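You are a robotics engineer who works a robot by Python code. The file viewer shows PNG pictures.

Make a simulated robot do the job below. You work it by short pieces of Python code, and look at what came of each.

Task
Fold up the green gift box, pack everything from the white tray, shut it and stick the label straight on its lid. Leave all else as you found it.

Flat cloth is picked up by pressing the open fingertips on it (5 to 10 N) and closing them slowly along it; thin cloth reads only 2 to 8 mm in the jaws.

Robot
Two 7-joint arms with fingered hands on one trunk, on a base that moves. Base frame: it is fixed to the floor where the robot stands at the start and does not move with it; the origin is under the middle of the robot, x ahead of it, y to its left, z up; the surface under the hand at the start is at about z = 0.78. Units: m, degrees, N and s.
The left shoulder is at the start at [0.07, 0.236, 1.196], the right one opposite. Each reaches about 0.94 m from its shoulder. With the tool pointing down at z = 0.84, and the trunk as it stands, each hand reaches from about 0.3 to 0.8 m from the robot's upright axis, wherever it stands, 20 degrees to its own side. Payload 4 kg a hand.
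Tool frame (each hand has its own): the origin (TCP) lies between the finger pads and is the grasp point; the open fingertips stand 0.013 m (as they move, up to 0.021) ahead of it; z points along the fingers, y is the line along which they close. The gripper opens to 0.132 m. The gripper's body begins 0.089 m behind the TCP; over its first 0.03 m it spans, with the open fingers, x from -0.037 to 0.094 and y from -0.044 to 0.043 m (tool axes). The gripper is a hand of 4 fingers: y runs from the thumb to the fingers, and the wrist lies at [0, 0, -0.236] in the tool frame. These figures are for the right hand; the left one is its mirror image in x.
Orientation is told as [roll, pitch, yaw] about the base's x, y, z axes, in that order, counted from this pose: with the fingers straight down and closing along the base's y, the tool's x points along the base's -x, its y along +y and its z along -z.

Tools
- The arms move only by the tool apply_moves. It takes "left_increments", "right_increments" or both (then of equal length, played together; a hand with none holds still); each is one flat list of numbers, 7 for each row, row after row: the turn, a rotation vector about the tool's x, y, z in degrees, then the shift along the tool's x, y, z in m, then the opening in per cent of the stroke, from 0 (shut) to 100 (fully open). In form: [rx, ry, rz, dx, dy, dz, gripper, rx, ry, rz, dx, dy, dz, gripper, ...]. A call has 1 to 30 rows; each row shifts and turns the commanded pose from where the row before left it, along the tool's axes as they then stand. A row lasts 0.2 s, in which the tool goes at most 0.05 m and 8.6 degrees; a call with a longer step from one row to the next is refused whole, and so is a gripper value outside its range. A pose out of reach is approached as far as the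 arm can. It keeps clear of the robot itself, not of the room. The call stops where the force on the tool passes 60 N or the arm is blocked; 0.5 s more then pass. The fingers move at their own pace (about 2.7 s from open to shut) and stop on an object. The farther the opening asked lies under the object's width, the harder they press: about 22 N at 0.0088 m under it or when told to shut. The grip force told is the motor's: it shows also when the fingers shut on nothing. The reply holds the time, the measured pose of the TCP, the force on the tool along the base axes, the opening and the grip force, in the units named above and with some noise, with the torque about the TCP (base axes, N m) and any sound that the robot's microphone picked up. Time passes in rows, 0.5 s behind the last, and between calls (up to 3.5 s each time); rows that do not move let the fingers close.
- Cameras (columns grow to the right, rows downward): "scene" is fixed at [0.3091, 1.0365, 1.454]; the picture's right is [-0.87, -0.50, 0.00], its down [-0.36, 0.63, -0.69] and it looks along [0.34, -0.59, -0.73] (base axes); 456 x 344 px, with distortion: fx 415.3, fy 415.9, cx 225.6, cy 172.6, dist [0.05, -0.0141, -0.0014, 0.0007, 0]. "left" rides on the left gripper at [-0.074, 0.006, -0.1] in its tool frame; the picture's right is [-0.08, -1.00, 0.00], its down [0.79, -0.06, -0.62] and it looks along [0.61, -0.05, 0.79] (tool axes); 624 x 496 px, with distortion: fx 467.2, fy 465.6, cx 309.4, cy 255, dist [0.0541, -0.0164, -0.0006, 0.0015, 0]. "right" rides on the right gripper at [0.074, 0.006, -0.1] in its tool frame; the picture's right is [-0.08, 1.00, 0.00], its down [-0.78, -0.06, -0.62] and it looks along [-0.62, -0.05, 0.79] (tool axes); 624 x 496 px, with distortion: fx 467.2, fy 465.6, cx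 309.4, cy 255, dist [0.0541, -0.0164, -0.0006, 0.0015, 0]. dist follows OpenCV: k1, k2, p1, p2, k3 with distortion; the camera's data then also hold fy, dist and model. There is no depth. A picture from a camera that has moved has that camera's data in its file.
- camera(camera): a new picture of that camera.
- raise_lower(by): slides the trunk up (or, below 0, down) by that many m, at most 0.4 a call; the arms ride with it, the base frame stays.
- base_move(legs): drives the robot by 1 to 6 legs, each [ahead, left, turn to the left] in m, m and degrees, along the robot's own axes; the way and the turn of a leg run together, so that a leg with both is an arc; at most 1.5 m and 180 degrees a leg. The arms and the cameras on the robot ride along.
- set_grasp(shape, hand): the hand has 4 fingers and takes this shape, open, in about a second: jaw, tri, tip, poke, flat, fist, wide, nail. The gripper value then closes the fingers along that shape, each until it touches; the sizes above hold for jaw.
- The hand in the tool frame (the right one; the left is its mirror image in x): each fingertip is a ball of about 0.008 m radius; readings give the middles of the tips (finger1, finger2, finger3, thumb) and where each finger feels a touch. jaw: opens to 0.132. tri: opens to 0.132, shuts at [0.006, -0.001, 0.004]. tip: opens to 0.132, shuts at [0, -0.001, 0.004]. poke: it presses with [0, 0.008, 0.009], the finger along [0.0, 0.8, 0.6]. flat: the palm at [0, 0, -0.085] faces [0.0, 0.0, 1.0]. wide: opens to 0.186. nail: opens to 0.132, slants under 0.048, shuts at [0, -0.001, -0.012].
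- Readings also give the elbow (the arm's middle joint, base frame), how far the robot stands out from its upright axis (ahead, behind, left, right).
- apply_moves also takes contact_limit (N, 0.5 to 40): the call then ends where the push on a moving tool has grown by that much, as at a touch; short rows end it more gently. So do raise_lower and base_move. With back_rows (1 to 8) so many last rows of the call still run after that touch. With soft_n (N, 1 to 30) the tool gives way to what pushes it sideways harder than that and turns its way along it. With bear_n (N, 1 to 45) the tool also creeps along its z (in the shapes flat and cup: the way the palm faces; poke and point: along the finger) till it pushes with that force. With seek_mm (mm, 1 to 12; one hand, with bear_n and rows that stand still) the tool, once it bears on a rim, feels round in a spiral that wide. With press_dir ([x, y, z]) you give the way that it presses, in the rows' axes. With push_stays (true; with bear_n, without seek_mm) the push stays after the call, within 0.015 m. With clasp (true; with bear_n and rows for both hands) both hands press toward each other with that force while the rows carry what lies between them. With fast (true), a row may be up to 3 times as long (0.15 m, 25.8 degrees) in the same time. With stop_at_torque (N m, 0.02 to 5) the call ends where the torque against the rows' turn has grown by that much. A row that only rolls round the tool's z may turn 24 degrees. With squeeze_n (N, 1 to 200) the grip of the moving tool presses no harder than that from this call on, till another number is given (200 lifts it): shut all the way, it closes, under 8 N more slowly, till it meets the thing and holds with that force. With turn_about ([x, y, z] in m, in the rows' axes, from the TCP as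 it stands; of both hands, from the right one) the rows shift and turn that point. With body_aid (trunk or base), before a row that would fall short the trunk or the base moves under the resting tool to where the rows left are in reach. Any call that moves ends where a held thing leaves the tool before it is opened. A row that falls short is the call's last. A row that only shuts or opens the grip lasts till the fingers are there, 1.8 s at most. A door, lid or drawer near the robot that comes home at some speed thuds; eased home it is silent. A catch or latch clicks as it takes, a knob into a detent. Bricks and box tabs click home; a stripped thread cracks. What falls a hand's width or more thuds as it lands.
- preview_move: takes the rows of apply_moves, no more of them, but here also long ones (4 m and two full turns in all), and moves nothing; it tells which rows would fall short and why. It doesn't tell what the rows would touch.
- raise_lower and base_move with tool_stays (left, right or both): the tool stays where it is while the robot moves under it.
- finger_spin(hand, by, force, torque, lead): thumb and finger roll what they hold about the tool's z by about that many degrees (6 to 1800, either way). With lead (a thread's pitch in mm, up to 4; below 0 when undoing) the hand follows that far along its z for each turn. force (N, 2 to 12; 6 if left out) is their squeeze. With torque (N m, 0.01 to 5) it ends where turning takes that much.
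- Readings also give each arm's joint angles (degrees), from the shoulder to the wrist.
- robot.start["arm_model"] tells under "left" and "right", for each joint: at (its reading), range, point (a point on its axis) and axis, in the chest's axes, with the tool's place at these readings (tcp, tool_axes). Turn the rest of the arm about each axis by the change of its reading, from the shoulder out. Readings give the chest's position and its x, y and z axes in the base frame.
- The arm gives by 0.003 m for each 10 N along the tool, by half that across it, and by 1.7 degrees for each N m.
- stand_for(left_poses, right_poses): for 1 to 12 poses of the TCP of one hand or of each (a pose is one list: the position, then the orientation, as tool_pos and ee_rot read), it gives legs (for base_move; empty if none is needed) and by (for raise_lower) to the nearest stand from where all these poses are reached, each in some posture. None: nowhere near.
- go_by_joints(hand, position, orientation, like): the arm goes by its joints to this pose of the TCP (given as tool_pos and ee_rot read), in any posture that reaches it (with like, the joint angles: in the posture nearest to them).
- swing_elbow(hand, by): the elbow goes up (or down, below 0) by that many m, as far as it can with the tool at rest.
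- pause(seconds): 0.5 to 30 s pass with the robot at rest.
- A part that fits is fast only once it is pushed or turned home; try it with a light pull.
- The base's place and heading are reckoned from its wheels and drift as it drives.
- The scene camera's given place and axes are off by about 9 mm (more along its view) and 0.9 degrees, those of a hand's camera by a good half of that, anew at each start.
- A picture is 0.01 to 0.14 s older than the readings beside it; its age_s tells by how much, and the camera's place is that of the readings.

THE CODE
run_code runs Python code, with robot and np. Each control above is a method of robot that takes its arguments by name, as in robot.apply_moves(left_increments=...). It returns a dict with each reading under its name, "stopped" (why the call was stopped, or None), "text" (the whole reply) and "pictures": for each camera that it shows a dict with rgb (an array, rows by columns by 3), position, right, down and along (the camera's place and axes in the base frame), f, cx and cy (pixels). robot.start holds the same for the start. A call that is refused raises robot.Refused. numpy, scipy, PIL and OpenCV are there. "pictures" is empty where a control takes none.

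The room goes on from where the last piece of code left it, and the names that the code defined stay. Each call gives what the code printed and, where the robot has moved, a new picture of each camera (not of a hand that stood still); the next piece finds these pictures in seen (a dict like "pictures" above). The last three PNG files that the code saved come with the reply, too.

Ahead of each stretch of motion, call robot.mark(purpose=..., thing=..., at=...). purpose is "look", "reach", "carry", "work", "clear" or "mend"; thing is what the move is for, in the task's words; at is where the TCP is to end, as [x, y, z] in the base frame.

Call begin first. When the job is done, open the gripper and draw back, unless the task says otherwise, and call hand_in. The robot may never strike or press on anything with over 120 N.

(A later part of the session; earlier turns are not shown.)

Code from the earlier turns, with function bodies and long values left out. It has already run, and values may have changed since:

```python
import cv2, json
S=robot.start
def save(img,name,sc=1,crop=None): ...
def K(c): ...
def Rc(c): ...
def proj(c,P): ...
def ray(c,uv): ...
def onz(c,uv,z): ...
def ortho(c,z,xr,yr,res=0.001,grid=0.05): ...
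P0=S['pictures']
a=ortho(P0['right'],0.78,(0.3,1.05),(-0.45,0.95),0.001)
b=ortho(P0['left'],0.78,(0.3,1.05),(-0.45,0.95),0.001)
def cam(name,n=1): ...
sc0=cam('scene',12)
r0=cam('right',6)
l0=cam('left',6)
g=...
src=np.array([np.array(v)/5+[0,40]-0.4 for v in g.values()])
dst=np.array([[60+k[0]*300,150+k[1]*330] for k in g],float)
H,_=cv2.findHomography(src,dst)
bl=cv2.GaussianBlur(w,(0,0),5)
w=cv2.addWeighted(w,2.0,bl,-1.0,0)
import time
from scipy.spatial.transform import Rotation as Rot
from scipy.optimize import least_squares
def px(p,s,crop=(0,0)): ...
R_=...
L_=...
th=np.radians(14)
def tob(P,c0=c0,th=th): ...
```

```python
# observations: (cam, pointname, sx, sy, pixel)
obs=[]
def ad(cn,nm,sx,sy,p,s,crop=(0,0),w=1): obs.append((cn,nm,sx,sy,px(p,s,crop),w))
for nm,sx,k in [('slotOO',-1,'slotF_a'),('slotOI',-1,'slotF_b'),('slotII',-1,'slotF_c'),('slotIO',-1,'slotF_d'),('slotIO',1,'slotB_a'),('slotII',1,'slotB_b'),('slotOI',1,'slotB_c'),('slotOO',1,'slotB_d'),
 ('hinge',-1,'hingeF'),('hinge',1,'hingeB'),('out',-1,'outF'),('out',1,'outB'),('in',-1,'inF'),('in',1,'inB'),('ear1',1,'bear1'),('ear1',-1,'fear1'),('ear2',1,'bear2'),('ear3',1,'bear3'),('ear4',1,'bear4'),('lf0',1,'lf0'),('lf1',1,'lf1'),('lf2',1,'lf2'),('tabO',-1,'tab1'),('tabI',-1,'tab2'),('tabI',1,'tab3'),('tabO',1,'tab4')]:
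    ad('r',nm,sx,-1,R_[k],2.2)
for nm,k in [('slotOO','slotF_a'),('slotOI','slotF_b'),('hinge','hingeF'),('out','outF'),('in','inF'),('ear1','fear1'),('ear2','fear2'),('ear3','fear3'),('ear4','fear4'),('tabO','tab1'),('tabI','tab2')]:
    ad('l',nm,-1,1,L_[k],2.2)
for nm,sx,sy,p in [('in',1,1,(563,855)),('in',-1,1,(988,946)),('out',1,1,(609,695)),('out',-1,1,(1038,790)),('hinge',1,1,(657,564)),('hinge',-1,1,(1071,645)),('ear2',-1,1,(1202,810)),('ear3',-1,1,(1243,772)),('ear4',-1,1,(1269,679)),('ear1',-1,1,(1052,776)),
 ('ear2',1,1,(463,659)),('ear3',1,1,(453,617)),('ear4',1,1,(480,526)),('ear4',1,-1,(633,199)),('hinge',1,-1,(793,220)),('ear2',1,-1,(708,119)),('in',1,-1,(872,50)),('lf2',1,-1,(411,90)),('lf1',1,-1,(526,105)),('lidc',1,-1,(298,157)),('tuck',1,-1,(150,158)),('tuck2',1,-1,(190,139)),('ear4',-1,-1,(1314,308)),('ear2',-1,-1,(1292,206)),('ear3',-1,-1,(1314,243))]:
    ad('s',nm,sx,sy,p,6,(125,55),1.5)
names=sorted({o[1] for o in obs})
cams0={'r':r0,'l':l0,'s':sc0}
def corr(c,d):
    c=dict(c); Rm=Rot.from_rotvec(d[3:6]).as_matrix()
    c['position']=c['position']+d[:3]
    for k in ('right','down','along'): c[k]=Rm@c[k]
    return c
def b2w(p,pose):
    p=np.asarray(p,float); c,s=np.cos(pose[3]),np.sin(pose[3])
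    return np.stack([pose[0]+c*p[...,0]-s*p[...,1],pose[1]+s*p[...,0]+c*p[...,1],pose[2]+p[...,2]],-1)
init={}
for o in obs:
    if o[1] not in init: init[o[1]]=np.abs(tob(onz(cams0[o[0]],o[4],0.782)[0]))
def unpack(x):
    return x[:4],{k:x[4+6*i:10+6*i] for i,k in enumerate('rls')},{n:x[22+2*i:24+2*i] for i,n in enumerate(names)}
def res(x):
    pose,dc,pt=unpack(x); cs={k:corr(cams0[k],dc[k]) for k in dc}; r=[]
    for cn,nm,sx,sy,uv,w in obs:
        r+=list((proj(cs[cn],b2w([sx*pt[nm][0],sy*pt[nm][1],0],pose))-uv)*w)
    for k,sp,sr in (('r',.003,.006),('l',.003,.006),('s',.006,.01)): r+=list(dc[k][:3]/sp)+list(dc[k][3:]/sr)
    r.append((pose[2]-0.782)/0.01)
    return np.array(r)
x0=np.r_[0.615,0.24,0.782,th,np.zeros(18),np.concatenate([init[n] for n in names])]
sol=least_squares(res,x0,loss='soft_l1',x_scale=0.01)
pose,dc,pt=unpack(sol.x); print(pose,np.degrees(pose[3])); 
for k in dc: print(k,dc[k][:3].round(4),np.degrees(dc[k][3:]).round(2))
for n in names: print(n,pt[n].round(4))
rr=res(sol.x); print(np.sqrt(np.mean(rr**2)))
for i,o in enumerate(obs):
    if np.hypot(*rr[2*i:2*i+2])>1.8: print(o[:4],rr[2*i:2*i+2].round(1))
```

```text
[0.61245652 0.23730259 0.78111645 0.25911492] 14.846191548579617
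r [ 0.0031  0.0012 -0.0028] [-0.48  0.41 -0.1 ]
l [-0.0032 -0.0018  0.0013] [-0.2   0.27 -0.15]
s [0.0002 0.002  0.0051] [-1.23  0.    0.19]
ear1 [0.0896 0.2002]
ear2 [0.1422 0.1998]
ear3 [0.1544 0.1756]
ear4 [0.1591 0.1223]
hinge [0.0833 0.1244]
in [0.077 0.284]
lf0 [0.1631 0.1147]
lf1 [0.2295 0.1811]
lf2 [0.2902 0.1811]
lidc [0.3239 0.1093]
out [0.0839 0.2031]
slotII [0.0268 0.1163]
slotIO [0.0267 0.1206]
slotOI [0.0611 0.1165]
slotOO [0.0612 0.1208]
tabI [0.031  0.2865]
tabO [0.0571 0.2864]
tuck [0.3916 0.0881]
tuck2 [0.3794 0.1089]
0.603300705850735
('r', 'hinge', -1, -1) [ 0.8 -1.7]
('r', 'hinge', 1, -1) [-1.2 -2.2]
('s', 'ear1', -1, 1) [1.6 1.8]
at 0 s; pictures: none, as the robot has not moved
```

```python
from scipy.spatial.transform import Slerp
AM=S['arm_model']
R0=np.diag([-1.,1,-1])
def rpy2R(e): return Rot.from_euler('xyz',e,degrees=True).as_matrix()@R0
def R2rpy(R): return Rot.from_matrix(R@R0).as_euler('xyz',degrees=True)
def fk(h,q,full=False):
    m=AM[h]; R=np.eye(3); t=np.zeros(3); pts=[]; axs=[]
    for i in range(7):
        a=np.array(m['axis'][i]); a=a/np.linalg.norm(a); p=np.array(m['point'][i])
        pts.append(R@p+t); axs.append(R@a)
        Ri=Rot.from_rotvec(a*np.radians(q[i]-m['at'][i])).as_matrix()
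        t=t+R@(p-Ri@p); R=R@Ri
    P=R@np.array(m['tcp'])+t; Rt=R@np.array(m['tool_axes']).T
    return (P,Rt,np.array(pts),np.array(axs)) if full else (P,Rt)
def ik(h,P,R,q0,it=80,center=0.02):
    m=AM[h]; lo,hi=np.array(m['range']).T; q=np.array(q0,float); mid=(lo+hi)/2; half=(hi-lo)/2
    for k in range(it):
        p,Rt,pts,axs=fk(h,q,True)
        e=np.r_[P-p,0.3*Rot.from_matrix(R@Rt.T).as_rotvec()]
        J=np.r_[np.cross(axs,p-pts).T,0.3*axs.T]
        w=np.where((np.abs(q-mid)/half>0.97),0.15,1.0)
        Jw=J*w; Ji=w[:,None]*(Jw.T@np.linalg.inv(Jw@Jw.T+1e-4*np.eye(6)))
        g=-((q-mid)/half)**5*center*5
        dq=Ji@e+(np.eye(7)-Ji@J)@g*(k<it-10)
        q=np.clip(q+np.degrees(np.clip(dq,-0.25,0.25)),lo,hi)
    p,Rt=fk(h,q)
    return q,np.linalg.norm(P-p),np.degrees(np.linalg.norm(Rot.from_matrix(R@Rt.T).as_rotvec()))
def ori(zdir,ydir):
    z=np.array(zdir,float); z/=np.linalg.norm(z); y=np.array(ydir,float); y=y-z*(y@z); y/=np.linalg.norm(y)
    return np.c_[np.cross(y,z),y,z]
def best(h,P,R,n=10):
    m=AM[h]; lo,hi=np.array(m['range']).T; rs=np.random.RandomState(0); out=[]
    for i in range(n):
        q0=m['at'] if i==0 else (lo+hi)/2+(hi-lo)*0.35*rs.uniform(-1,1,7)
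        q,e,a=ik(h,P,R,q0,60)
        if e<0.002 and a<1: out.append((np.min(np.minimum(q-lo,hi-q)),q))
    out.sort(key=lambda t:-t[0]); return out
sd=lambda a:np.sin(np.radians(a)); cd=lambda a:np.cos(np.radians(a))
d=0.52
def chk(nm,h,p,R,dz=0):
    o=best(h,np.array([d+p[0],p[1],0.78+p[2]-1.196-dz]),R)
    print(nm,h,[(round(m),q.round(0).tolist()) for m,q in o[:1]], len(o))
for dz in (0,):
    chk('front fingers up','right',(-0.16,-0.03,-0.01),ori((cd(35),0,-sd(35)),(0,0,1)),dz)
    chk('front fingers down','right',(-0.16,-0.03,-0.01),ori((cd(35),0,-sd(35)),(0,0,-1)),dz)
    chk('front diag up','right',(-0.16,-0.03,-0.01),ori((cd(35)*cd(35),cd(35)*sd(35),-sd(35)),(0,0,1)),dz)
    chk('front diag down','right',(-0.16,-0.03,-0.01),ori((cd(35)*cd(35),cd(35)*sd(35),-sd(35)),(0,0,-1)),dz)
    chk('side thumb low','right',(0,-0.29,0.02),ori((0,sd(55),-cd(55)),(0,0,1)),dz)
    chk('side fingers low','right',(0,-0.29,0.02),ori((0,sd(55),-cd(55)),(0,0,-1)),dz)
    chk('back thumb low','right',(0.13,-0.2,0.02),ori((0,sd(55),-cd(55)),(0,0,1)),dz)
    chk('hold','left',(0,0.03,0.015),rpy2R([0,0,90]),dz)
    chk('hold','left',(0,0.03,0.015),rpy2R([0,0,180]),dz)
    chk('tray','right',(0.12,-0.52,0.015),rpy2R([0,0,90]),dz)
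    chk('label','left',(-0.06,0.5,0.09),ori((1,0,0),(0,0,-1)),dz)
    chk('label','left',(-0.06,0.5,0.09),ori((1,0,0),(0,0,1)),dz)
```

```text
front fingers up right [(19, [-30.0, 2.0, -56.0, 125.0, 63.0, -23.0, -28.0])] 5
front fingers down right [(19, [-35.0, -1.0, -51.0, 125.0, 57.0, -21.0, 150.0])] 4
front diag up right [(11, [10.0, 48.0, -83.0, 133.0, 39.0, -43.0, 17.0])] 7
front diag down right [(11, [17.0, 48.0, -92.0, 133.0, 44.0, -44.0, -161.0])] 8
side thumb low right [(37, [71.0, 62.0, -97.0, 76.0, -47.0, 50.0, 22.0])] 4
side fingers low right [(26, [84.0, 61.0, -120.0, 79.0, -28.0, 54.0, -146.0])] 4
back thumb low right [(38, [78.0, 36.0, -109.0, 48.0, -35.0, 60.0, 35.0])] 6
hold left [(16, [94.0, 11.0, -113.0, 87.0, -68.0, 5.0, -14.0])] 2
hold left [(16, [94.0, 11.0, -113.0, 87.0, -68.0, 5.0, 76.0])] 2
tray right [(21, [58.0, 18.0, 7.0, 32.0, 60.0, -94.0, 100.0])] 8
label left [(24, [-37.0, 21.0, 34.0, 111.0, -16.0, 14.0, -148.0])] 7
label left [(27, [-20.0, 4.0, 53.0, 109.0, -48.0, 8.0, 19.0])] 4
at 0 s; pictures: none, as the robot has not moved
```

```python
LAST={'r':S}
def upd(r): LAST['r']=r; return r
def cur(h):
    r=LAST['r']; return np.array(r[h+'_tool_pos']),rpy2R(r[h+'_ee_rot'])
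thb=pose[3]; tgt=pose[:2]-d*np.array([np.cos(thb),np.sin(thb)])
V=np.array([[np.sin(thb),-(1-np.cos(thb))],[1-np.cos(thb),np.sin(thb)]])/thb
al=np.linalg.solve(V,tgt); print(tgt,al)
pl=b2w([0.506-d,0.4376,0.19],pose)
robot.mark(purpose='reach',thing='green gift box',at=[float(v) for v in b2w([0.56-d,-0.02,0.182],pose)])
r=upd(robot.base_move(legs=[[float(al[0]),float(al[1]),float(np.degrees(thb))]]))
print(r['text'])
```

```text
[0.10981561 0.10406552] [0.12268296 0.08925519]
time_s: 2.0
left_tool_pos: [0.4857, 0.656, 0.9702]
left_ee_rot: [0.0, 0.1, 14.8]
left_force: [-0.6, 0.1, 0.0]
left_wrist_torque: [0.02, 0.01, 0.0]
left_width: 0.132
left_grasp_force: 0.1
left_shape: jaw
left_fingertips: [[-0.0226, 0.0737, 0.0049], [-0.0003, 0.0736, 0.0052], [0.0232, 0.074, 0.0052], [0.0, -0.0765, 0.0033]]
left_joint angles: [-33.0, 133.0, 18.1, 101.4, -59.9, 29.6, -141.0]
left_elbow: [0.2051, 0.6318, 1.3857]
right_tool_pos: [0.6549, 0.2282, 0.9612]
right_ee_rot: [0.0, 0.1, 14.9]
right_force: [0.1, 0.1, 0.8]
right_wrist_torque: [-0.01, -0.01, 0.0]
right_width: 0.1318
right_grasp_force: 0.2
right_shape: jaw
right_fingertips: [[0.0234, 0.0748, 0.005], [-0.0003, 0.0737, 0.0053], [-0.0222, 0.0734, 0.004], [-0.0003, -0.0753, 0.0041]]
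right_joint angles: [107.5, 9.7, -102.0, 81.4, -83.8, 18.3, 70.9]
right_elbow: [0.5662, -0.0461, 1.2933]
trunk travel left (down, up): [-0.675, 0.265]
robot x, y, heading: [0.1115, 0.1043, 15.1]
stands out: [0.609, 0.288, 0.567, 0.334]
chest position: [0.112, 0.1088, 1.1948]
chest axes: [[0.9667, 0.2557, -0.0038], [-0.2557, 0.9667, -0.0016], [0.0033, 0.0025, 1.0]]
at 2 s; pictures: scene, right, left
```

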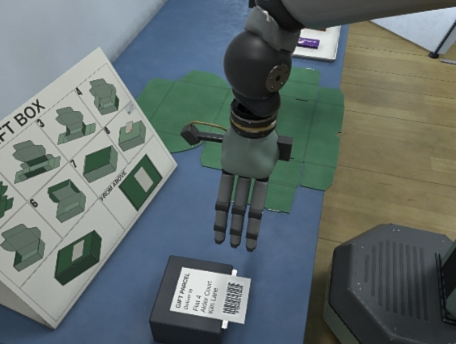

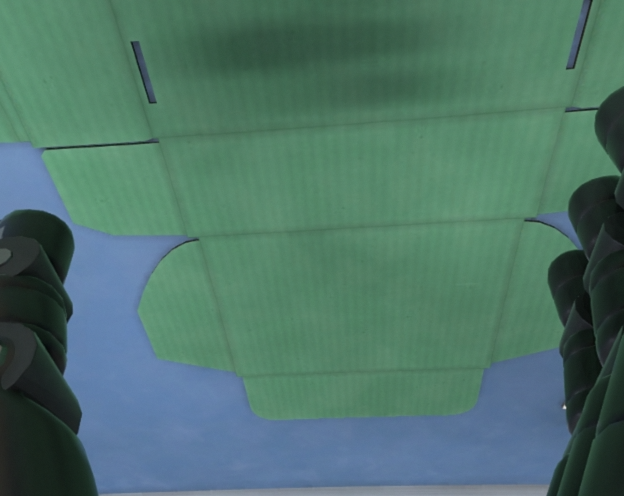

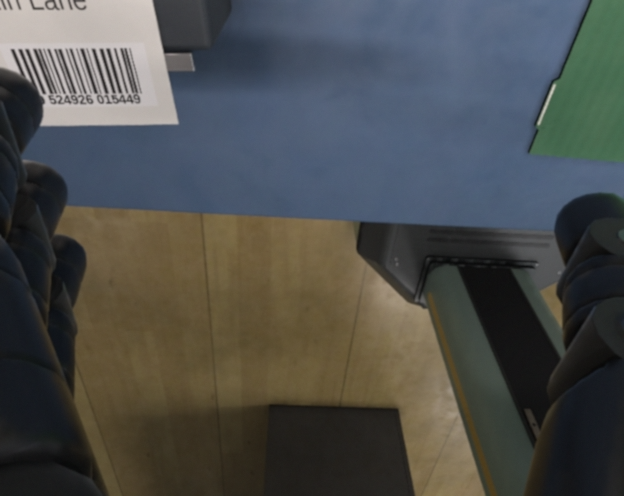

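```python
sc1=cam('scene',8); r1=cam('right',5); l1=cam('left',5)
def enh(img,g=2.0):
    f=img.astype(np.float32); bl=cv2.GaussianBlur(f,(0,0),6); return np.clip(f+g*(f-bl),0,255).astype(np.uint8)
save(enh(r1['rgb'],1.5),'r.png',2.4); save(enh(l1['rgb'],0.7),'l.png',2.4,(0,0,624,260)); save(sc1['rgb'],'s.png',3)
T0={'right':(np.array(S['right_tool_pos']),rpy2R(S['right_ee_rot'])),'left':(np.array(S['left_tool_pos']),rpy2R(S['left_ee_rot']))}
T1={h:cur(h) for h in T0}
for h,c,c1 in (('right',r0,r1),('left',l0,l1)):
    for T,cc in ((T0,c),(T1,c1)):
        print(h,T[h][1].T@(cc['position']-T[h][0]),(Rc(cc)@T[h][1]).round(3).tolist())
```

```text
right [ 0.0749668   0.00378296 -0.09958312] [[-0.079, 0.997, -0.002], [-0.784, -0.064, -0.618], [-0.616, -0.048, 0.786]]
right [ 0.07296232  0.00684612 -0.10037281] [[-0.079, 0.997, 0.002], [-0.785, -0.061, -0.617], [-0.615, -0.05, 0.787]]
left [-0.07266207  0.00639759 -0.10026557] [[-0.076, -0.997, 0.001], [0.786, -0.06, -0.615], [0.613, -0.046, 0.789]]
left [-0.07443323  0.00717957 -0.10093006] [[-0.079, -0.997, -0.003], [0.783, -0.06, -0.619], [0.617, -0.051, 0.786]]
at 2 s; pictures: r.png, l.png, s.png
```

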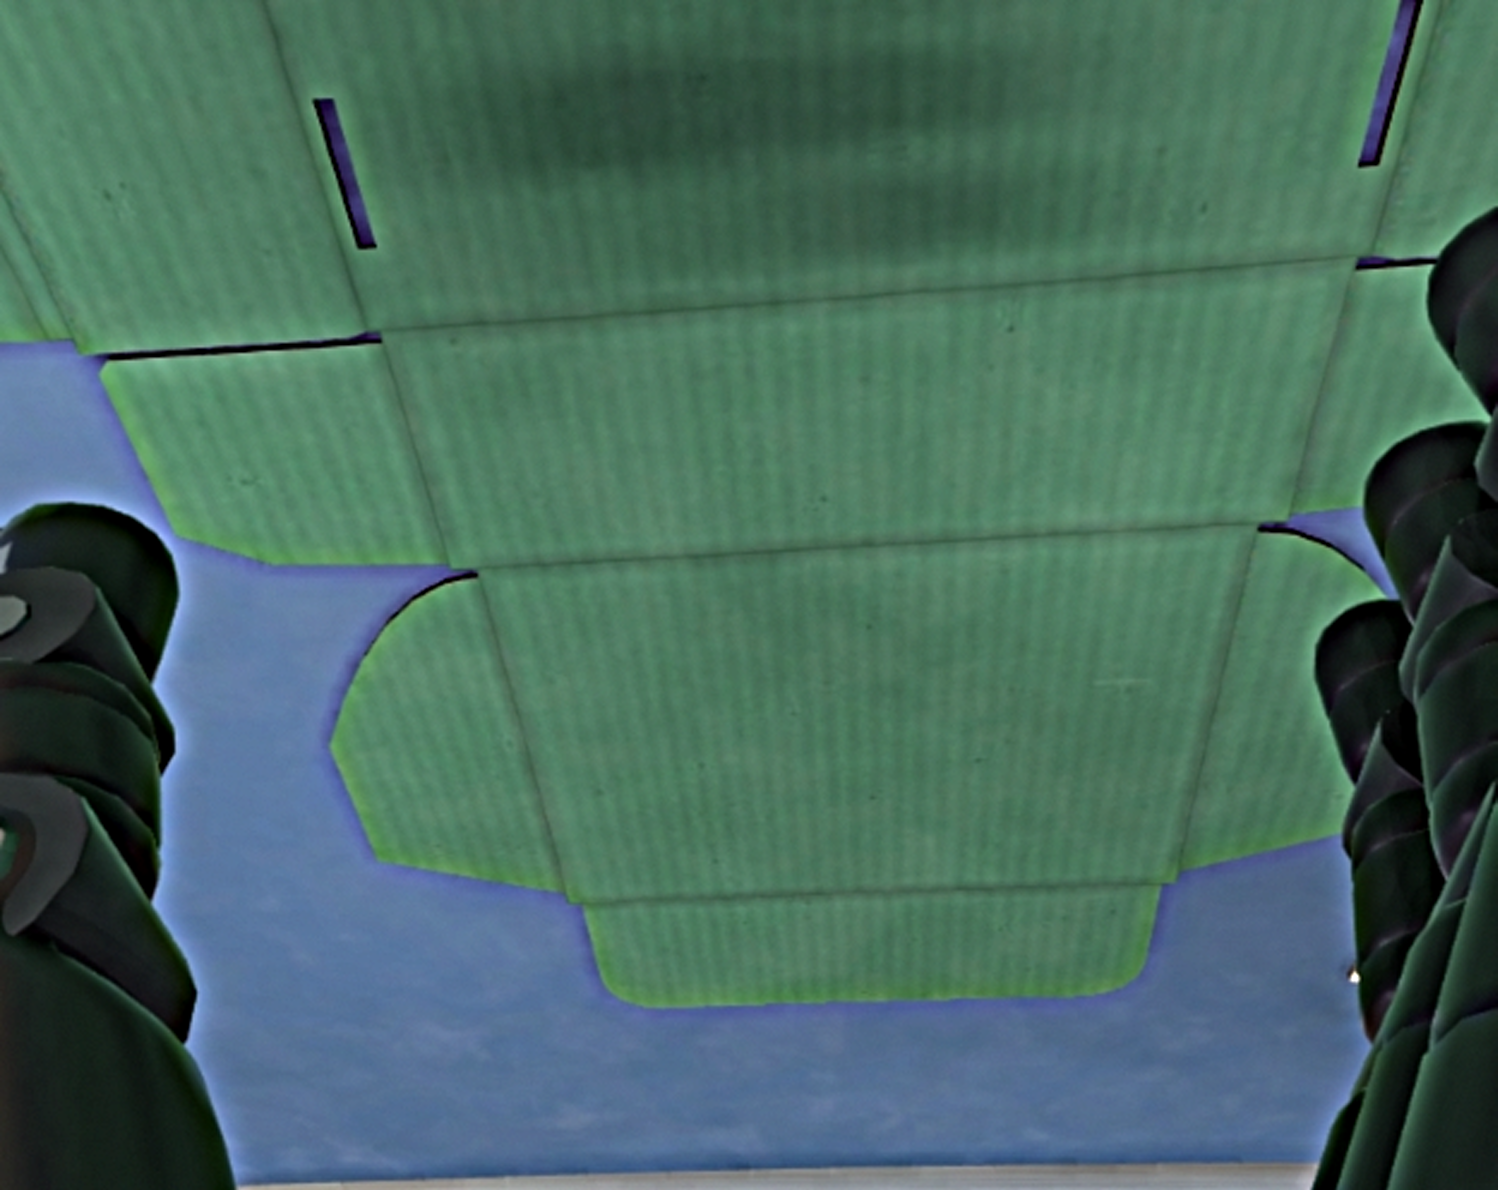

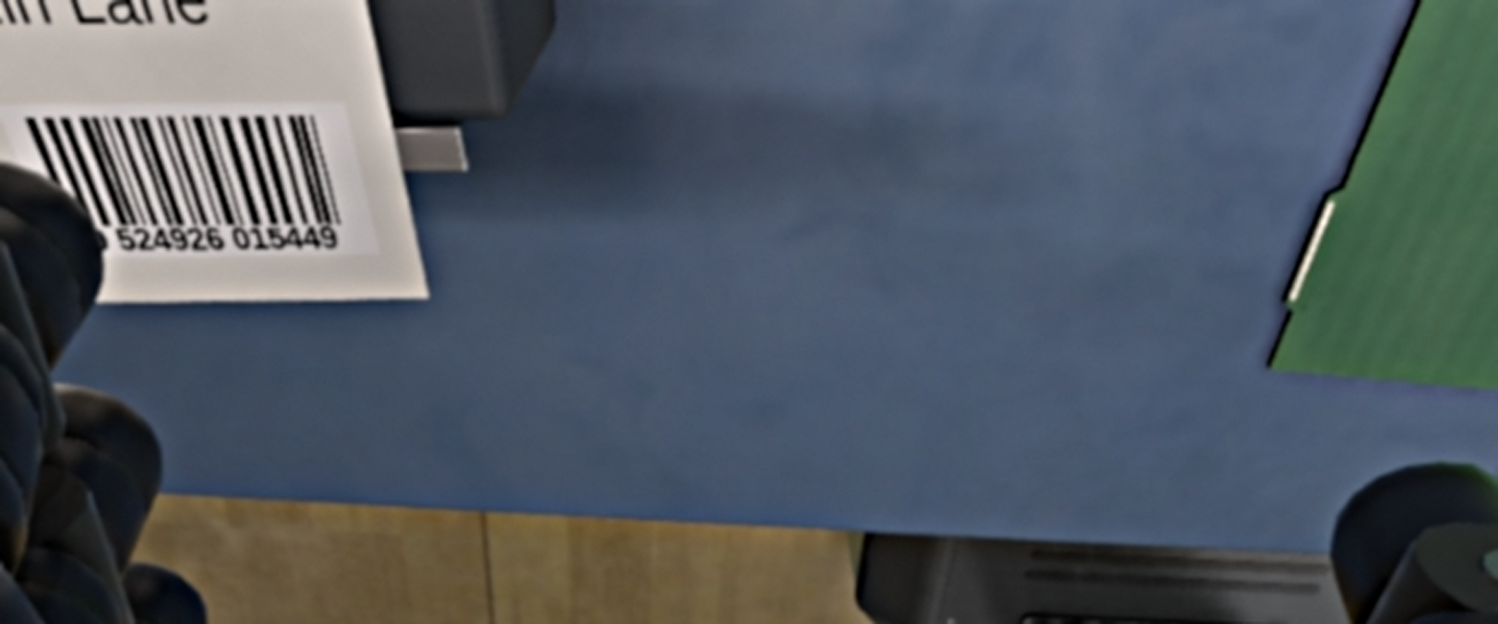

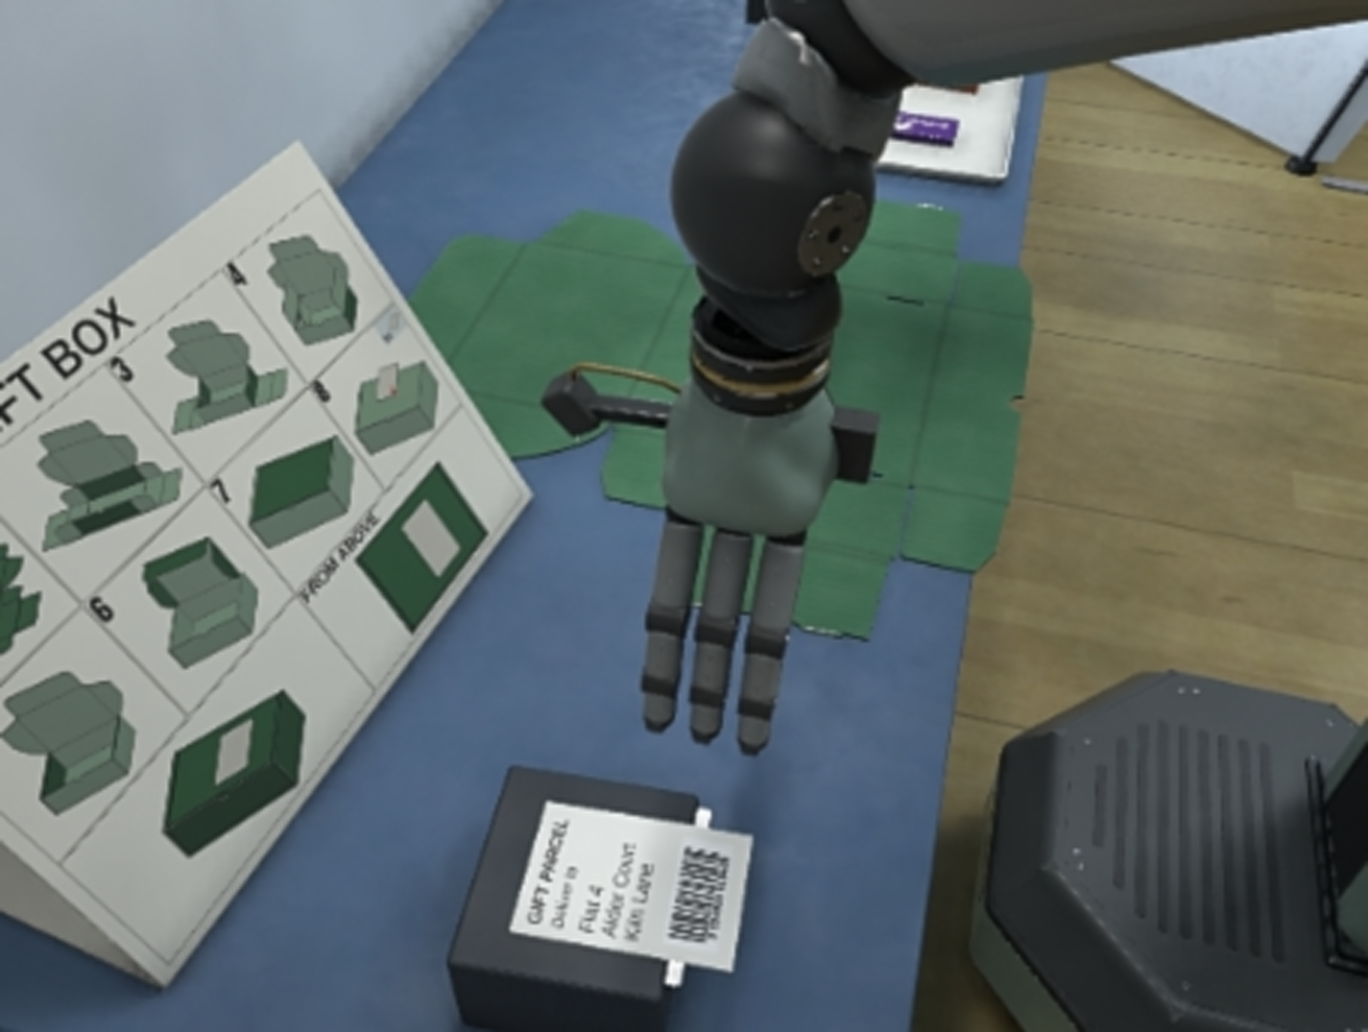

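```python
for nm,sx,sy,p in [('slotIO',1,-1,(313,100)),('slotII',1,-1,(333,98)),('slotOI',1,-1,(377,247)),('slotOO',1,-1,(357,249)),('slotOI',1,1,(1358,167)),('slotOO',1,1,(1380,165)),
 ('hinge',1,-1,(364,331)),('hinge',1,1,(1374,255)),('out',1,-1,(82,355)),('ear1',1,-1,(99,374)),('ear2',1,-1,(175,535)),('ear3',1,-1,(268,564)),('ear4',1,-1,(449,566)),('ear4',1,1,(1289,517)),
 ('lf0',1,-1,(478,573)),('lf0',1,1,(1257,526)),('lf1',1,-1,(329,746)),('lf2',1,-1,(376,861)),('lidc',1,-1,(583,903)),('lidc',1,1,(1161,884)),('lidk',1,-1,(569,903)),('lidk',1,1,(1175,883)),('earh',1,-1,(381,330)),('earh',1,1,(1356,257))]:
    ad('r1',nm,sx,sy,p,2.4)
for nm,sx,sy,p in [('in',-1,1,(1269,367)),('tabO',-1,1,(1290,300)),('tabI',-1,1,(1329,201))]: ad('l1',nm,sx,sy,p,2.4)
obs=[o for o in obs if not (o[0]=='r' and o[1]=='hinge')]
def corrh(c,d):
    c=dict(c); Rm=Rc(c); c['position']=c['position']+Rm.T@d[:3]
    Rn=(Rm.T@Rot.from_rotvec(d[3:6]).as_matrix()).T
    c['right'],c['down'],c['along']=Rn; return c
cams0.update(r1=r1,l1=l1); names=sorted({o[1] for o in obs})
init.update(pt); init['lidk']=np.array([.324,.114]); init['earh']=np.array([.083,.12])
def unpack(x): return x[:4],x[:4]+np.r_[x[22:24],0,x[24]],{k:x[4+6*i:10+6*i] for i,k in enumerate('rls')},{n:x[25+2*i:27+2*i] for i,n in enumerate(names)}
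def res(x):
    pose,pose1,dc,pt=unpack(x); cs={k:corrh(cams0[k],dc[k[0]]) for k in cams0}; r=[]
    for cn,nm,sx,sy,uv,w in obs:
        r+=list((proj(cs[cn],b2w([sx*pt[nm][0],sy*pt[nm][1],0],pose1 if cn[-1]=='1' else pose))-uv)*w)
    for k,sp,sr in (('r',.003,.006),('l',.003,.006),('s',.006,.012)): r+=list(dc[k][:3]/sp)+list(dc[k][3:]/sr)
    r.append((pose[2]-0.782)/0.01); r+=list(x[22:24]/0.003)+[x[24]/0.006]
    return np.array(r)
x0=np.r_[pose,np.zeros(21),np.concatenate([init[n] for n in names])]
sol=least_squares(res,x0,loss='soft_l1',x_scale=0.01)
pose0,pose,dc,pt=unpack(sol.x); print(pose0,pose,np.degrees(pose[3])); 
for k in dc: print(k,dc[k][:3].round(4),np.degrees(dc[k][3:]).round(2))
for n in names: print(n,pt[n].round(4))
rr=res(sol.x); print(np.sqrt(np.mean(rr**2)))
for i,o in enumerate(obs):
    if np.hypot(*rr[2*i:2*i+2])>1.5: print(o[:4],rr[2*i:2*i+2].round(1))
```

```text
[0.61176307 0.2372897  0.78281779 0.25847323] [0.61166434 0.23860178 0.78281779 0.26141817] 14.97815796576665
r [0.0005 0.0024 0.0021] [ 0.44 -0.64 -0.41]
l [0.0016 0.0044 0.0018] [-0.3  -0.3   0.09]
s [-0.003   0.0047 -0.0036] [ 1.48  0.46 -0.56]
ear1 [0.0896 0.202 ]
ear2 [0.1417 0.2018]
ear3 [0.1538 0.1778]
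ear4 [0.1587 0.1241]
earh [0.0827 0.1232]
hinge [0.0828 0.1272]
in [0.0767 0.2858]
lf0 [0.1617 0.1158]
lf1 [0.2301 0.1831]
lf2 [0.2904 0.1833]
lidc [0.3223 0.1104]
lidk [0.3216 0.1156]
out [0.0839 0.2049]
slotII [0.0267 0.1181]
slotIO [0.0267 0.1225]
slotOI [0.0611 0.1184]
slotOO [0.0611 0.123 ]
tabI [0.0311 0.2881]
tabO [0.0571 0.2881]
tuck [0.3914 0.0888]
tuck2 [0.3793 0.1098]
0.6633181603379007
('r', 'ear4', 1, -1) [ 0.2 -1.6]
('l', 'hinge', -1, 1) [-1.7 -0.7]
('l', 'ear4', -1, 1) [1.3 1.4]
('s', 'out', -1, 1) [ 1.1 -1. ]
('s', 'ear1', -1, 1) [1.8 1.9]
('r1', 'out', 1, -1) [-1.9 -0.3]
('l1', 'tabO', -1, 1) [-1.8 -0.3]
at 2 s; pictures: none, as the robot has not moved
```

```python
FP=pose.copy()   # working frame: blank centre, top face
RF=Rot.from_euler('z',FP[3]).as_matrix(); OF=FP[:3].copy()
def W(p): return np.asarray(p,float)@RF.T+OF
def Fp(p): return (np.asarray(p,float)-OF)@RF
def curF(h):
    p,R=cur(h); return Fp(p),RF.T@R
def camF(c,name):
    c=corrh(c,dc[name[0]]); c['position']=Fp(c['position'])
    for k in ('right','down','along'): c[k]=RF.T@c[k]
    return c
def look(name,n=2): return camF(cam(name,n),name)
CMD={h:list(curF(h))+[100.] for h in ('left','right')}
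def plan(h,wps,step=0.04,astep=7.5,n=None,smooth=True,start=None):
    """wps: list of (p,R,g) in F; returns dense list of poses"""
    st=start or CMD[h]; K_=[tuple(st)]
    for w in wps:
        w=list(w)+[None]*(3-len(w)); K_.append(tuple(K_[-1][i] if w[i] is None else (np.array(w[i],float) if i<2 else w[i]) for i in range(3)))
    L=[max(np.linalg.norm(b[0]-a[0])/step,np.degrees(Rot.from_matrix(a[1].T@b[1]).magnitude())/astep,1e-3) for a,b in zip(K_,K_[1:])]
    s=np.r_[0,np.cumsum(L)]
    from scipy.interpolate import PchipInterpolator
    Pk=np.array([k[0] for k in K_]); f=PchipInterpolator(s,Pk) if smooth and len(K_)>2 else (lambda t:np.array([np.interp(t,s,Pk[:,i]) for i in range(3)]).T)
    sl=Slerp(s,Rot.from_matrix([k[1] for k in K_]))
    N=n or max(1,int(np.ceil(s[-1])))
    while True:
        t=np.linspace(0,s[-1],N+1); t[-1]=s[-1]; Pp=f(t); Rr=sl(t).as_matrix()
        if np.linalg.norm(np.diff(Pp,axis=0),axis=1).max()<0.0495 or n: break
        N+=1
    gi=[K_[min(np.searchsorted(s,tt-1e-9),len(K_)-1)][2] for tt in t]
    return [(Pp[i],Rr[i],gi[i]) for i in range(1,N+1)]
def torows(h,poses,start=None):
    p,R=(start or CMD[h])[:2]; out=[]
    for P,Rn,g in poses:
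        out+=list(np.degrees(Rot.from_matrix(R.T@Rn).as_rotvec()))+list(R.T@(P-p))+[float(g)]; p,R=P,Rn
    return [float(round(v,6)) for v in out]
def pad(d):
    n=max(len(v) for v in d.values()); return {h:v+[v[-1]]*(n-len(v)) for h,v in d.items()}
def status(r=None,hs=('left','right')):
    r=r or LAST['r']
    for h in hs:
        p,R=curF(h); e=np.degrees(Rot.from_matrix(CMD[h][1].T@R).magnitude())
        print(h,'p',p.round(4),'err',(p-CMD[h][0]).round(4),'%.1fdeg'%e,'F',(np.array(r[h+'_force'])@RF).round(1),'w',r[h+'_width'],'gf',r[h+'_grasp_force'],'q',np.round(r[h+'_joint angles']).astype(int).tolist())
    known=('left_','right_','time_s','trunk','robot x','stands','chest')
    ex=[l for l in r['text'].split('\n') if not l.startswith(known) or 'touch' in l or 'mean' in l]
    print('t',r.get('time_s'),'stopped',r['stopped'],ex)
def prev(**d):
    d=pad(d); n=len(next(iter(d.values())))
    r=robot.preview_move(**{h+'_increments':torows(h,v[:30]) for h,v in d.items()}); print(n,'rows:',r['text']); return r
def run(left=None,right=None,quiet=False,**kw):
    d=pad({h:v for h,v in (('left',left),('right',right)) if v}); n=len(next(iter(d.values())))
    for i in range(0,n,30):
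        r=upd(robot.apply_moves(**{h+'_increments':torows(h,v[i:i+30]) for h,v in d.items()},**kw))
        for h,v in d.items():
            e=v[i:i+30][-1]
            CMD[h]=list(curF(h))+[e[2]] if (r['stopped'] or 'bear_n' in kw or 'soft_n' in kw) else list(e)
        if r['stopped']: break
    if not quiet: status(r)
    return r
def mark(purpose,thing,p): robot.mark(purpose=purpose,thing=thing,at=[float(round(v,4)) for v in W(p)])
def Rz(a): return Rot.from_euler('z',a,degrees=True).as_matrix()
def Ry(a): return Rot.from_euler('y',a,degrees=True).as_matrix()
def Rx(a): return Rot.from_euler('x',a,degrees=True).as_matrix()
c=camF(l1,'left'); print('table edge',onz(c,[px((160,493),2.4),px((860,531),2.4),px((1330,553),2.4)],-0.002).round(4))
c=camF(l0,'left'); print('table edge',onz(c,[px((140,475),2.2),px((785,367),2.2)],-0.002).round(4))
print(CMD)
RH=Ry(-25)@Rz(90)@R0          # holder: pointing down and 25 deg forward
RFW=Ry(-50)@Rz(-90)@R0        # front wall pusher
print(RH.round(2),RFW.round(2))
pl=plan('left',[((0.01,0.25,0.15),Ry(-10)@Rz(45)@R0,0),((0.035,0.06,0.035),RH,0)],n=16)
pr=plan('right',[((-0.14,-0.06,0.11),Ry(-30)@Rz(-55)@R0,0),((-0.195,-0.065,0.0),RFW,0)],n=16)
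r=prev(left=pl,right=pr)
print([cam('left')['position'] for i in range(3)])
```

```text
table edge [[-0.1421  0.6041 -0.002 ]
 [-0.1404  0.3901 -0.002 ]
 [-0.1387  0.2421 -0.002 ]]
table edge [[-0.1395  0.4215 -0.002 ]
 [-0.139   0.2039 -0.002 ]]
{'left': [array([-0.01380773,  0.43577245,  0.18738221]), array([[-9.99993643e-01,  3.10943808e-03, -1.74531993e-03],
       [ 3.10943334e-03,  9.99995166e-01,  5.42699048e-06],
       [ 1.74532837e-03,  2.71050543e-20, -9.99998477e-01]]), 100.0], 'right': [array([ 0.03907835, -0.02122267,  0.17838221]), array([[-9.99997547e-01,  1.36411342e-03, -1.74532674e-03],
       [ 1.36411134e-03,  9.99999070e-01,  2.38082584e-06],
       [ 1.74532837e-03, -2.71050543e-20, -9.99998477e-01]]), 100.0]}
[[-0.   -0.91  0.42]
 [-1.    0.    0.  ]
 [-0.   -0.42 -0.91]] [[-0.    0.64  0.77]
 [ 1.    0.    0.  ]
 [-0.    0.77 -0.64]]
16 rows: left hand would fall short: row 13, 14, 15, 16 (row 13: joint 1, 2 at its end (1 is at the shoulder); short by 0.027 m and 5.0 degrees; another posture of the arm reaches the last pose; with body_aid the robot looks for a place from which the rows are in reach)
right hand would fall short: row 9, 10, 11, 12, 13, 14, 15, 16 (row 9: joint 5, 7 at its end (1 is at the shoulder); short by 0.013 m and 5.0 degrees; another posture of the arm reaches the last pose; with body_aid the robot looks for a place from which the rows are in reach)
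left fingertips at the last pose, as now bent (base frame): [[0.562, 0.311, 0.784], [0.568, 0.289, 0.784], [0.574, 0.267, 0.784], [0.698, 0.324, 0.848]]
right fingertips at the last pose, as now bent (base frame): [[0.483, 0.16, 0.838], [0.489, 0.138, 0.838], [0.495, 0.116, 0.838], [0.396, 0.113, 0.724]]
[array([0.556, 0.682, 1.071]), array([0.556, 0.682, 1.071]), array([0.556, 0.682, 1.071])]
at 2 s; pictures: scene
```

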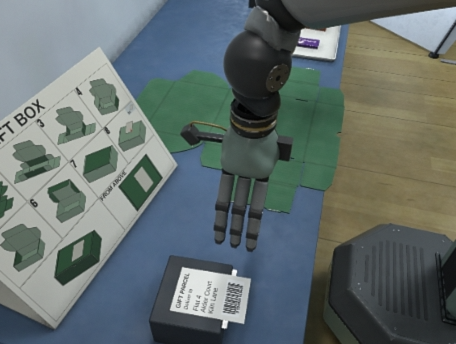

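```python
def chest():
    r=LAST['r']; return Fp(r['chest position']),RF.T@np.array(r['chest axes']).T
CH=chest(); print(CH)
def toC(p,R,dz=0,dx=0): return CH[1].T@(np.asarray(p)-CH[0]-[dx,0,dz]),CH[1].T@R
def qcur(h): return np.array(LAST['r'][h+'_joint angles'])
for h in ('left','right'):
    p,R=fk(h,qcur(h)); print(CH[1]@p+CH[0],curF(h)[0])
# analytic-style sweep over the elbow swivel
def sols(h,p,R,dz=0,dx=0,n=24):
    P,Rr=toC(p,R,dz,dx); m=AM[h]; lo,hi=np.array(m['range']).T; rs=np.random.RandomState(1); out=[]
    for i in range(n):
        q,e,a=ik(h,P,Rr,(lo+hi)/2+(hi-lo)*0.42*rs.uniform(-1,1,7),45,center=0.03)
        if e<0.002 and a<1 and all(np.abs(q-o[1]).max()>25 for o in out):
            el=CH[1]@fk(h,q,True)[2][3]+CH[0]+[dx,0,dz]
            out.append((np.min(np.minimum(q-lo,hi-q)),q,el))
    out.sort(key=lambda t:-t[0]); return out
def show(nm,h,p,R,**k):
    print(nm,h)
    for m,q,el in sols(h,p,R,**k)[:4]: print('   m%3.0f'%m,q.round(0).astype(int).tolist(),'elbow',el.round(2))
t=time.time()
show('hold','left',(0.035,0.06,0.02),RH)
show('hold tilt side','left',(0.035,0.06,0.02),Rz(-45)@Ry(-30)@Rz(135)@R0)
show('left side wall','left',(0,0.29,0.02),ori((0,-sd(50),-cd(50)),(0,0,1)))
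show('front up','right',(-0.17,-0.065,0.0),RFW)
show('front down','right',(-0.17,-0.065,0.0),Ry(-50)@Rz(90)@R0)
show('front yaw0','right',(-0.17,-0.065,0.0),Ry(-50)@R0)
show('front diag','right',(-0.17,-0.065,0.0),Rz(45)@Ry(-55)@Rz(-90)@R0)
show('right side wall','right',(0,-0.29,0.02),ori((0,sd(50),-cd(50)),(0,0,1)))
print(time.time()-t)
```

```text
(array([-0.51623533,  0.00374696,  0.41198221]), array([[ 0.99994168,  0.00283194,  0.00383401],
       [-0.00283194,  0.99994168,  0.00156217],
       [-0.0038    , -0.0016    ,  1.        ]]))
[-0.01670673  0.43618772  0.19018305] [-0.01380773  0.43577245  0.18738221]
[ 0.03460908 -0.02137378  0.18084399] [ 0.03907835 -0.02122267  0.17838221]
hold left
   m 16 [16, 5, -31, 109, -4, -99, -145] elbow [-0.33  0.25  0.08]
   m 15 [14, -1, -21, 108, -31, -100, -128] elbow [-0.34  0.22  0.08]
   m 15 [90, 20, -108, 104, -69, -30, -7] elbow [-0.11  0.33  0.4 ]
   m  3 [36, 15, -65, 103, 76, -106, 169] elbow [-0.24  0.3   0.14]
hold tilt side left
   m 30 [71, 40, -87, 108, -54, -25, -34] elbow [-0.18  0.44  0.32]
   m 27 [95, 35, -120, 109, -35, -18, -23] elbow [-0.15  0.41  0.42]
   m 15 [14, -8, -20, 107, 63, -100, 141] elbow [-0.34  0.18  0.09]
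left side wall left
   m 39 [77, 64, -103, 81, -45, 45, 26] elbow [-0.27  0.53  0.37]
   m 19 [58, 62, -71, 77, -65, 37, 14] elbow [-0.28  0.53  0.32]
front up right
   m 10 [-33, 3, -53, 134, 65, -31, -36] elbow [-0.63 -0.23  0.11]
   m  6 [42, 32, -99, 135, -43, -109, 139] elbow [-0.25 -0.39  0.18]
front down right
   m 10 [-36, 1, -50, 134, 61, -30, 143] elbow [-0.64 -0.21  0.12]
   m  6 [44, 32, -101, 135, -40, -109, -41] elbow [-0.24 -0.39  0.18]
front yaw0 right
   m 10 [-37, 0, -49, 134, 59, -29, -127] elbow [-0.65 -0.21  0.12]
   m  7 [58, 28, -118, 135, -20, -108, 44] elbow [-0.19 -0.37  0.23]
   m  5 [37, 32, -93, 135, -50, -110, 51] elbow [-0.27 -0.39  0.16]
front diag right
   m  7 [-37, 12, -1, 137, -46, -36, 16] elbow [-0.63 -0.31  0.12]
   m  7 [37, 63, -108, 137, 30, -34, 35] elbow [-0.35 -0.53  0.26]
   m  6 [-10, 58, -51, 138, 6, -33, 29] elbow [-0.47 -0.51  0.21]
right side wall right
   m 38 [78, 63, -103, 81, -46, 45, 25] elbow [-0.27 -0.53  0.37]
   m 19 [59, 61, -73, 76, -65, 37, 14] elbow [-0.28 -0.52  0.32]
5.67180871963501
at 2 s; pictures: none, as the robot has not moved
```

```python
def jpath(h,q1,n=10):
    q0=qcur(h)
    for s in np.linspace(0,1,n+1):
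        p,R,pts,_=fk(h,q0+(np.array(q1)-q0)*s,True)
        print('  %.1f'%s,(CH[1]@p+CH[0]).round(3),'z',(CH[1]@R[:,2]).round(2),'wrist',(CH[1]@pts[5]+CH[0]).round(2),'elbow',(CH[1]@pts[3]+CH[0]).round(2))
RH=Rz(-35)@Ry(-28)@Rz(125)@R0
RFW=Rz(28)@Ry(-50)@Rz(-90)@R0
print(RH.round(2)); print(RFW.round(2))
show('hold','left',(0.035,0.05,0.02),RH); show('hold pre','left',(0.02,0.10,0.12),RH)
for p in [(-0.19,-0.10,0.09),(-0.19,-0.06,-0.02),(-0.05,-0.05,0.05)]:
    show('front %s'%(p,),'right',p,RFW)
qL=ik('left',*toC((0.02,0.10,0.12),RH),[71,40,-87,108,-54,-25,-34])[0]; print(qL.round()); jpath('left',qL)
qR=ik('right',*toC((-0.19,-0.10,0.09),RFW),[37,63,-108,137,30,-34,35])[0]; print(qR.round()); jpath('right',qR)
```

```text
[[-0.05 -0.92  0.38]
 [-0.96 -0.05 -0.27]
 [ 0.27 -0.38 -0.88]]
[[-0.47  0.57  0.68]
 [ 0.88  0.3   0.36]
 [-0.    0.77 -0.64]]
hold left
   m 25 [98, 28, -122, 109, -40, -21, -16] elbow [-0.13  0.38  0.44]
   m 24 [73, 35, -89, 107, -60, -31, -29] elbow [-0.16  0.41  0.32]
   m 17 [15, -3, -30, 107, 65, -98, 148] elbow [-0.33  0.2   0.09]
   m  4 [7, -19, 0, 110, -33, -95, -150] elbow [-0.38  0.12  0.09]
hold pre left
   m 23 [113, 39, -122, 121, -46, -13, -12] elbow [-0.18  0.43  0.51]
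   m 18 [89, 44, -91, 119, -66, -19, -19] elbow [-0.18  0.46  0.41]
   m  1 [18, 2, -22, 121, 37, -114, 171] elbow [-0.31  0.24  0.09]
   m  0 [13, -23, 4, 122, -17, -113, -169] elbow [-0.35  0.1   0.11]
front (-0.19, -0.1, 0.09) right
front (-0.19, -0.06, -0.02) right
   m  7 [6, 47, -89, 137, 59, -46, 4] elbow [-0.42 -0.47  0.15]
   m  6 [161, 139, 120, 138, 40, -44, -1] elbow [-0.53 -0.44  0.14]
   m  6 [-23, 39, -55, 138, 36, -43, -2] elbow [-0.55 -0.43  0.14]
   m  6 [-44, 15, -26, 138, 7, -42, -11] elbow [-0.67 -0.31  0.15]
front (-0.05, -0.05, 0.05) right
   m 11 [-16, 4, -15, 133, -25, -66, 14] elbow [-0.52 -0.25  0.07]
   m 10 [8, 39, -43, 134, -19, -63, 54] elbow [-0.39 -0.44  0.13]
   m 10 [61, 51, -100, 134, -7, -61, 86] elbow [-0.24 -0.48  0.29]
[ 94.  44. -97. 120. -63. -18. -18.]
  0.0 [-0.017  0.436  0.19 ] z [ 0.  0. -1.] wrist [-0.02  0.44  0.43] elbow [-0.29  0.48  0.6 ]
  0.1 [-0.044  0.502  0.192] z [ 0.09 -0.01 -1.  ] wrist [-0.07  0.5   0.43] elbow [-0.35  0.52  0.59]
  0.2 [-0.07   0.533  0.17 ] z [ 0.16 -0.05 -0.99] wrist [-0.11  0.54  0.4 ] elbow [-0.4   0.55  0.55]
  0.3 [-0.083  0.527  0.133] z [ 0.2  -0.12 -0.97] wrist [-0.13  0.56  0.36] elbow [-0.43  0.57  0.5 ]
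  0.4 [-0.078  0.489  0.095] z [ 0.24 -0.2  -0.95] wrist [-0.14  0.54  0.32] elbow [-0.43  0.58  0.45]
  0.5 [-0.059  0.426  0.067] z [ 0.26 -0.29 -0.92] wrist [-0.12  0.49  0.28] elbow [-0.41  0.58  0.4 ]
  0.6 [-0.034  0.348  0.056] z [ 0.27 -0.36 -0.89] wrist [-0.1   0.43  0.27] elbow [-0.38  0.57  0.36]
  0.7 [-0.011  0.266  0.061] z [ 0.27 -0.4  -0.88] wrist [-0.07  0.36  0.27] elbow [-0.32  0.56  0.34]
  0.8 [0.004 0.192 0.078] z [ 0.28 -0.4  -0.88] wrist [-0.06  0.29  0.28] elbow [-0.27  0.53  0.35]
  0.9 [0.013 0.135 0.098] z [ 0.31 -0.35 -0.88] wrist [-0.06  0.22  0.31] elbow [-0.22  0.49  0.38]
  1.0 [0.02 0.1  0.12] z [ 0.38 -0.27 -0.88] wrist [-0.07  0.16  0.33] elbow [-0.18  0.45  0.43]
[  18.   52. -101.  144.   84.  -53.  -19.]
  0.0 [ 0.035 -0.021  0.181] z [ 0. -0. -1.] wrist [ 0.03 -0.02  0.42] elbow [-0.12 -0.26  0.51]
  0.1 [0.026 0.035 0.111] z [ 0.02  0.23 -0.97] wrist [ 0.02 -0.02  0.34] elbow [-0.11 -0.29  0.46]
  0.2 [0.    0.092 0.068] z [ 0.03  0.47 -0.88] wrist [-0.01 -0.02  0.28] elbow [-0.11 -0.31  0.4 ]
  0.3 [-0.031  0.14   0.053] z [ 0.06  0.68 -0.73] wrist [-0.05 -0.02  0.23] elbow [-0.12 -0.34  0.35]
  0.4 [-0.056  0.167  0.061] z [ 0.14  0.83 -0.54] wrist [-0.09 -0.03  0.19] elbow [-0.15 -0.36  0.31]
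  0.5 [-0.07   0.169  0.08 ] z [ 0.28  0.89 -0.37] wrist [-0.14 -0.04  0.17] elbow [-0.17 -0.39  0.26]
  0.6 [-0.072  0.141  0.096] z [ 0.46  0.85 -0.25] wrist [-0.18 -0.06  0.16] elbow [-0.21 -0.41  0.23]
  0.7 [-0.071  0.088  0.097] z [ 0.64  0.73 -0.23] wrist [-0.22 -0.09  0.15] elbow [-0.25 -0.43  0.2 ]
  0.8 [-0.08   0.014  0.079] z [ 0.77  0.55 -0.32] wrist [-0.26 -0.12  0.15] elbow [-0.3  -0.45  0.19]
  0.9 [-0.109 -0.07   0.045] z [ 0.8   0.35 -0.48] wrist [-0.3  -0.15  0.16] elbow [-0.34 -0.47  0.18]
  1.0 [-0.168 -0.154  0.006] z [ 0.71  0.16 -0.69] wrist [-0.34 -0.19  0.17] elbow [-0.38 -0.49  0.18]
at 2 s; pictures: none, as the robot has not moved
```

```python
for dz in (0.0,0.08):
  for hd in (0,20):
    RFW=Rz(hd)@Ry(-48)@Rz(-90)@R0
    for p in [(-0.19,-0.02,0.06),(-0.18,-0.02,-0.02),(-0.05,-0.02,0.05)]:
        show('dz %.2f hd %d %s'%(dz,hd,p),'right',p,RFW,dz=dz,n=14)
```

```text
dz 0.00 hd 0 (-0.19, -0.02, 0.06) right
   m  5 [-40, -13, -61, 139, 72, -23, -58] elbow [-0.65 -0.13  0.15]
dz 0.00 hd 0 (-0.18, -0.02, -0.02) right
   m 17 [-33, -2, -56, 127, 67, -27, -36] elbow [-0.62 -0.19  0.11]
   m  6 [43, 24, -103, 128, -34, -109, 134] elbow [-0.23 -0.35  0.16]
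dz 0.00 hd 0 (-0.05, -0.02, 0.05) right
   m 17 [38, 28, -76, 127, -24, -97, 101] elbow [-0.25 -0.37  0.16]
   m 17 [61, 27, -109, 126, 31, -98, 76] elbow [-0.17 -0.36  0.25]
   m  4 [-13, -19, -45, 123, 76, -42, -58] elbow [-0.5  -0.1   0.09]
   m  4 [106, -16, -133, 123, -80, -43, -122] elbow [-0.13 -0.11  0.48]
dz 0.00 hd 20 (-0.19, -0.02, 0.06) right
dz 0.00 hd 20 (-0.18, -0.02, -0.02) right
   m 11 [-24, 19, -58, 133, 56, -44, -25] elbow [-0.57 -0.32  0.1 ]
   m 10 [65, 22, -122, 134, -44, -93, 151] elbow [-0.16 -0.34  0.26]
dz 0.00 hd 20 (-0.05, -0.02, 0.05) right
   m 14 [3, 15, -55, 130, 59, -70, -25] elbow [-0.42 -0.3   0.07]
   m 13 [45, 38, -77, 131, -37, -75, 104] elbow [-0.24 -0.43  0.21]
   m 13 [32, 39, -74, 131, 2, -76, 61] elbow [-0.29 -0.43  0.17]
   m  4 [113, -5, -143, 130, -43, -59, -166] elbow [-0.12 -0.18  0.52]
dz 0.08 hd 0 (-0.19, -0.02, 0.06) right
   m 17 [-34, -1, -57, 127, 67, -26, -36] elbow [-0.63 -0.2   0.2 ]
   m  4 [42, 23, -105, 129, -33, -111, 135] elbow [-0.23 -0.34  0.24]
dz 0.08 hd 0 (-0.18, -0.02, -0.02) right
   m 22 [-27, 5, -56, 113, 62, -27, -16] elbow [-0.59 -0.24  0.17]
   m 14 [53, 16, -123, 116, -24, -101, 145] elbow [-0.19 -0.3   0.27]
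dz 0.08 hd 0 (-0.05, -0.02, 0.05) right
   m 26 [52, 27, -98, 117, -27, -89, 124] elbow [-0.2  -0.36  0.29]
   m 25 [61, 23, -120, 116, 36, -90, 81] elbow [-0.17 -0.35  0.32]
   m 17 [-12, -6, -46, 114, 64, -43, -31] elbow [-0.5  -0.18  0.15]
dz 0.08 hd 20 (-0.19, -0.02, 0.06) right
   m 10 [-25, 19, -59, 134, 56, -43, -26] elbow [-0.58 -0.32  0.18]
   m 10 [63, 22, -121, 134, -46, -95, 150] elbow [-0.16 -0.34  0.33]
dz 0.08 hd 20 (-0.18, -0.02, -0.02) right
   m 24 [-20, 24, -59, 120, 45, -38, -5] elbow [-0.55 -0.35  0.18]
   m  7 [62, 6, -132, 117, -77, -92, -165] elbow [-0.15 -0.25  0.31]
   m  1 [74, 2, -146, 121, -29, -89, 165] elbow [-0.13 -0.23  0.37]
dz 0.08 hd 20 (-0.05, -0.02, 0.05) right
   m 23 [-1, 23, -53, 121, 31, -59, 8] elbow [-0.44 -0.35  0.16]
   m 23 [50, 38, -106, 121, 24, -67, 65] elbow [-0.23 -0.42  0.3 ]
   m 21 [-20, -2, -30, 121, 22, -53, -22] elbow [-0.54 -0.21  0.16]
at 2 s; pictures: none, as the robot has not moved
```

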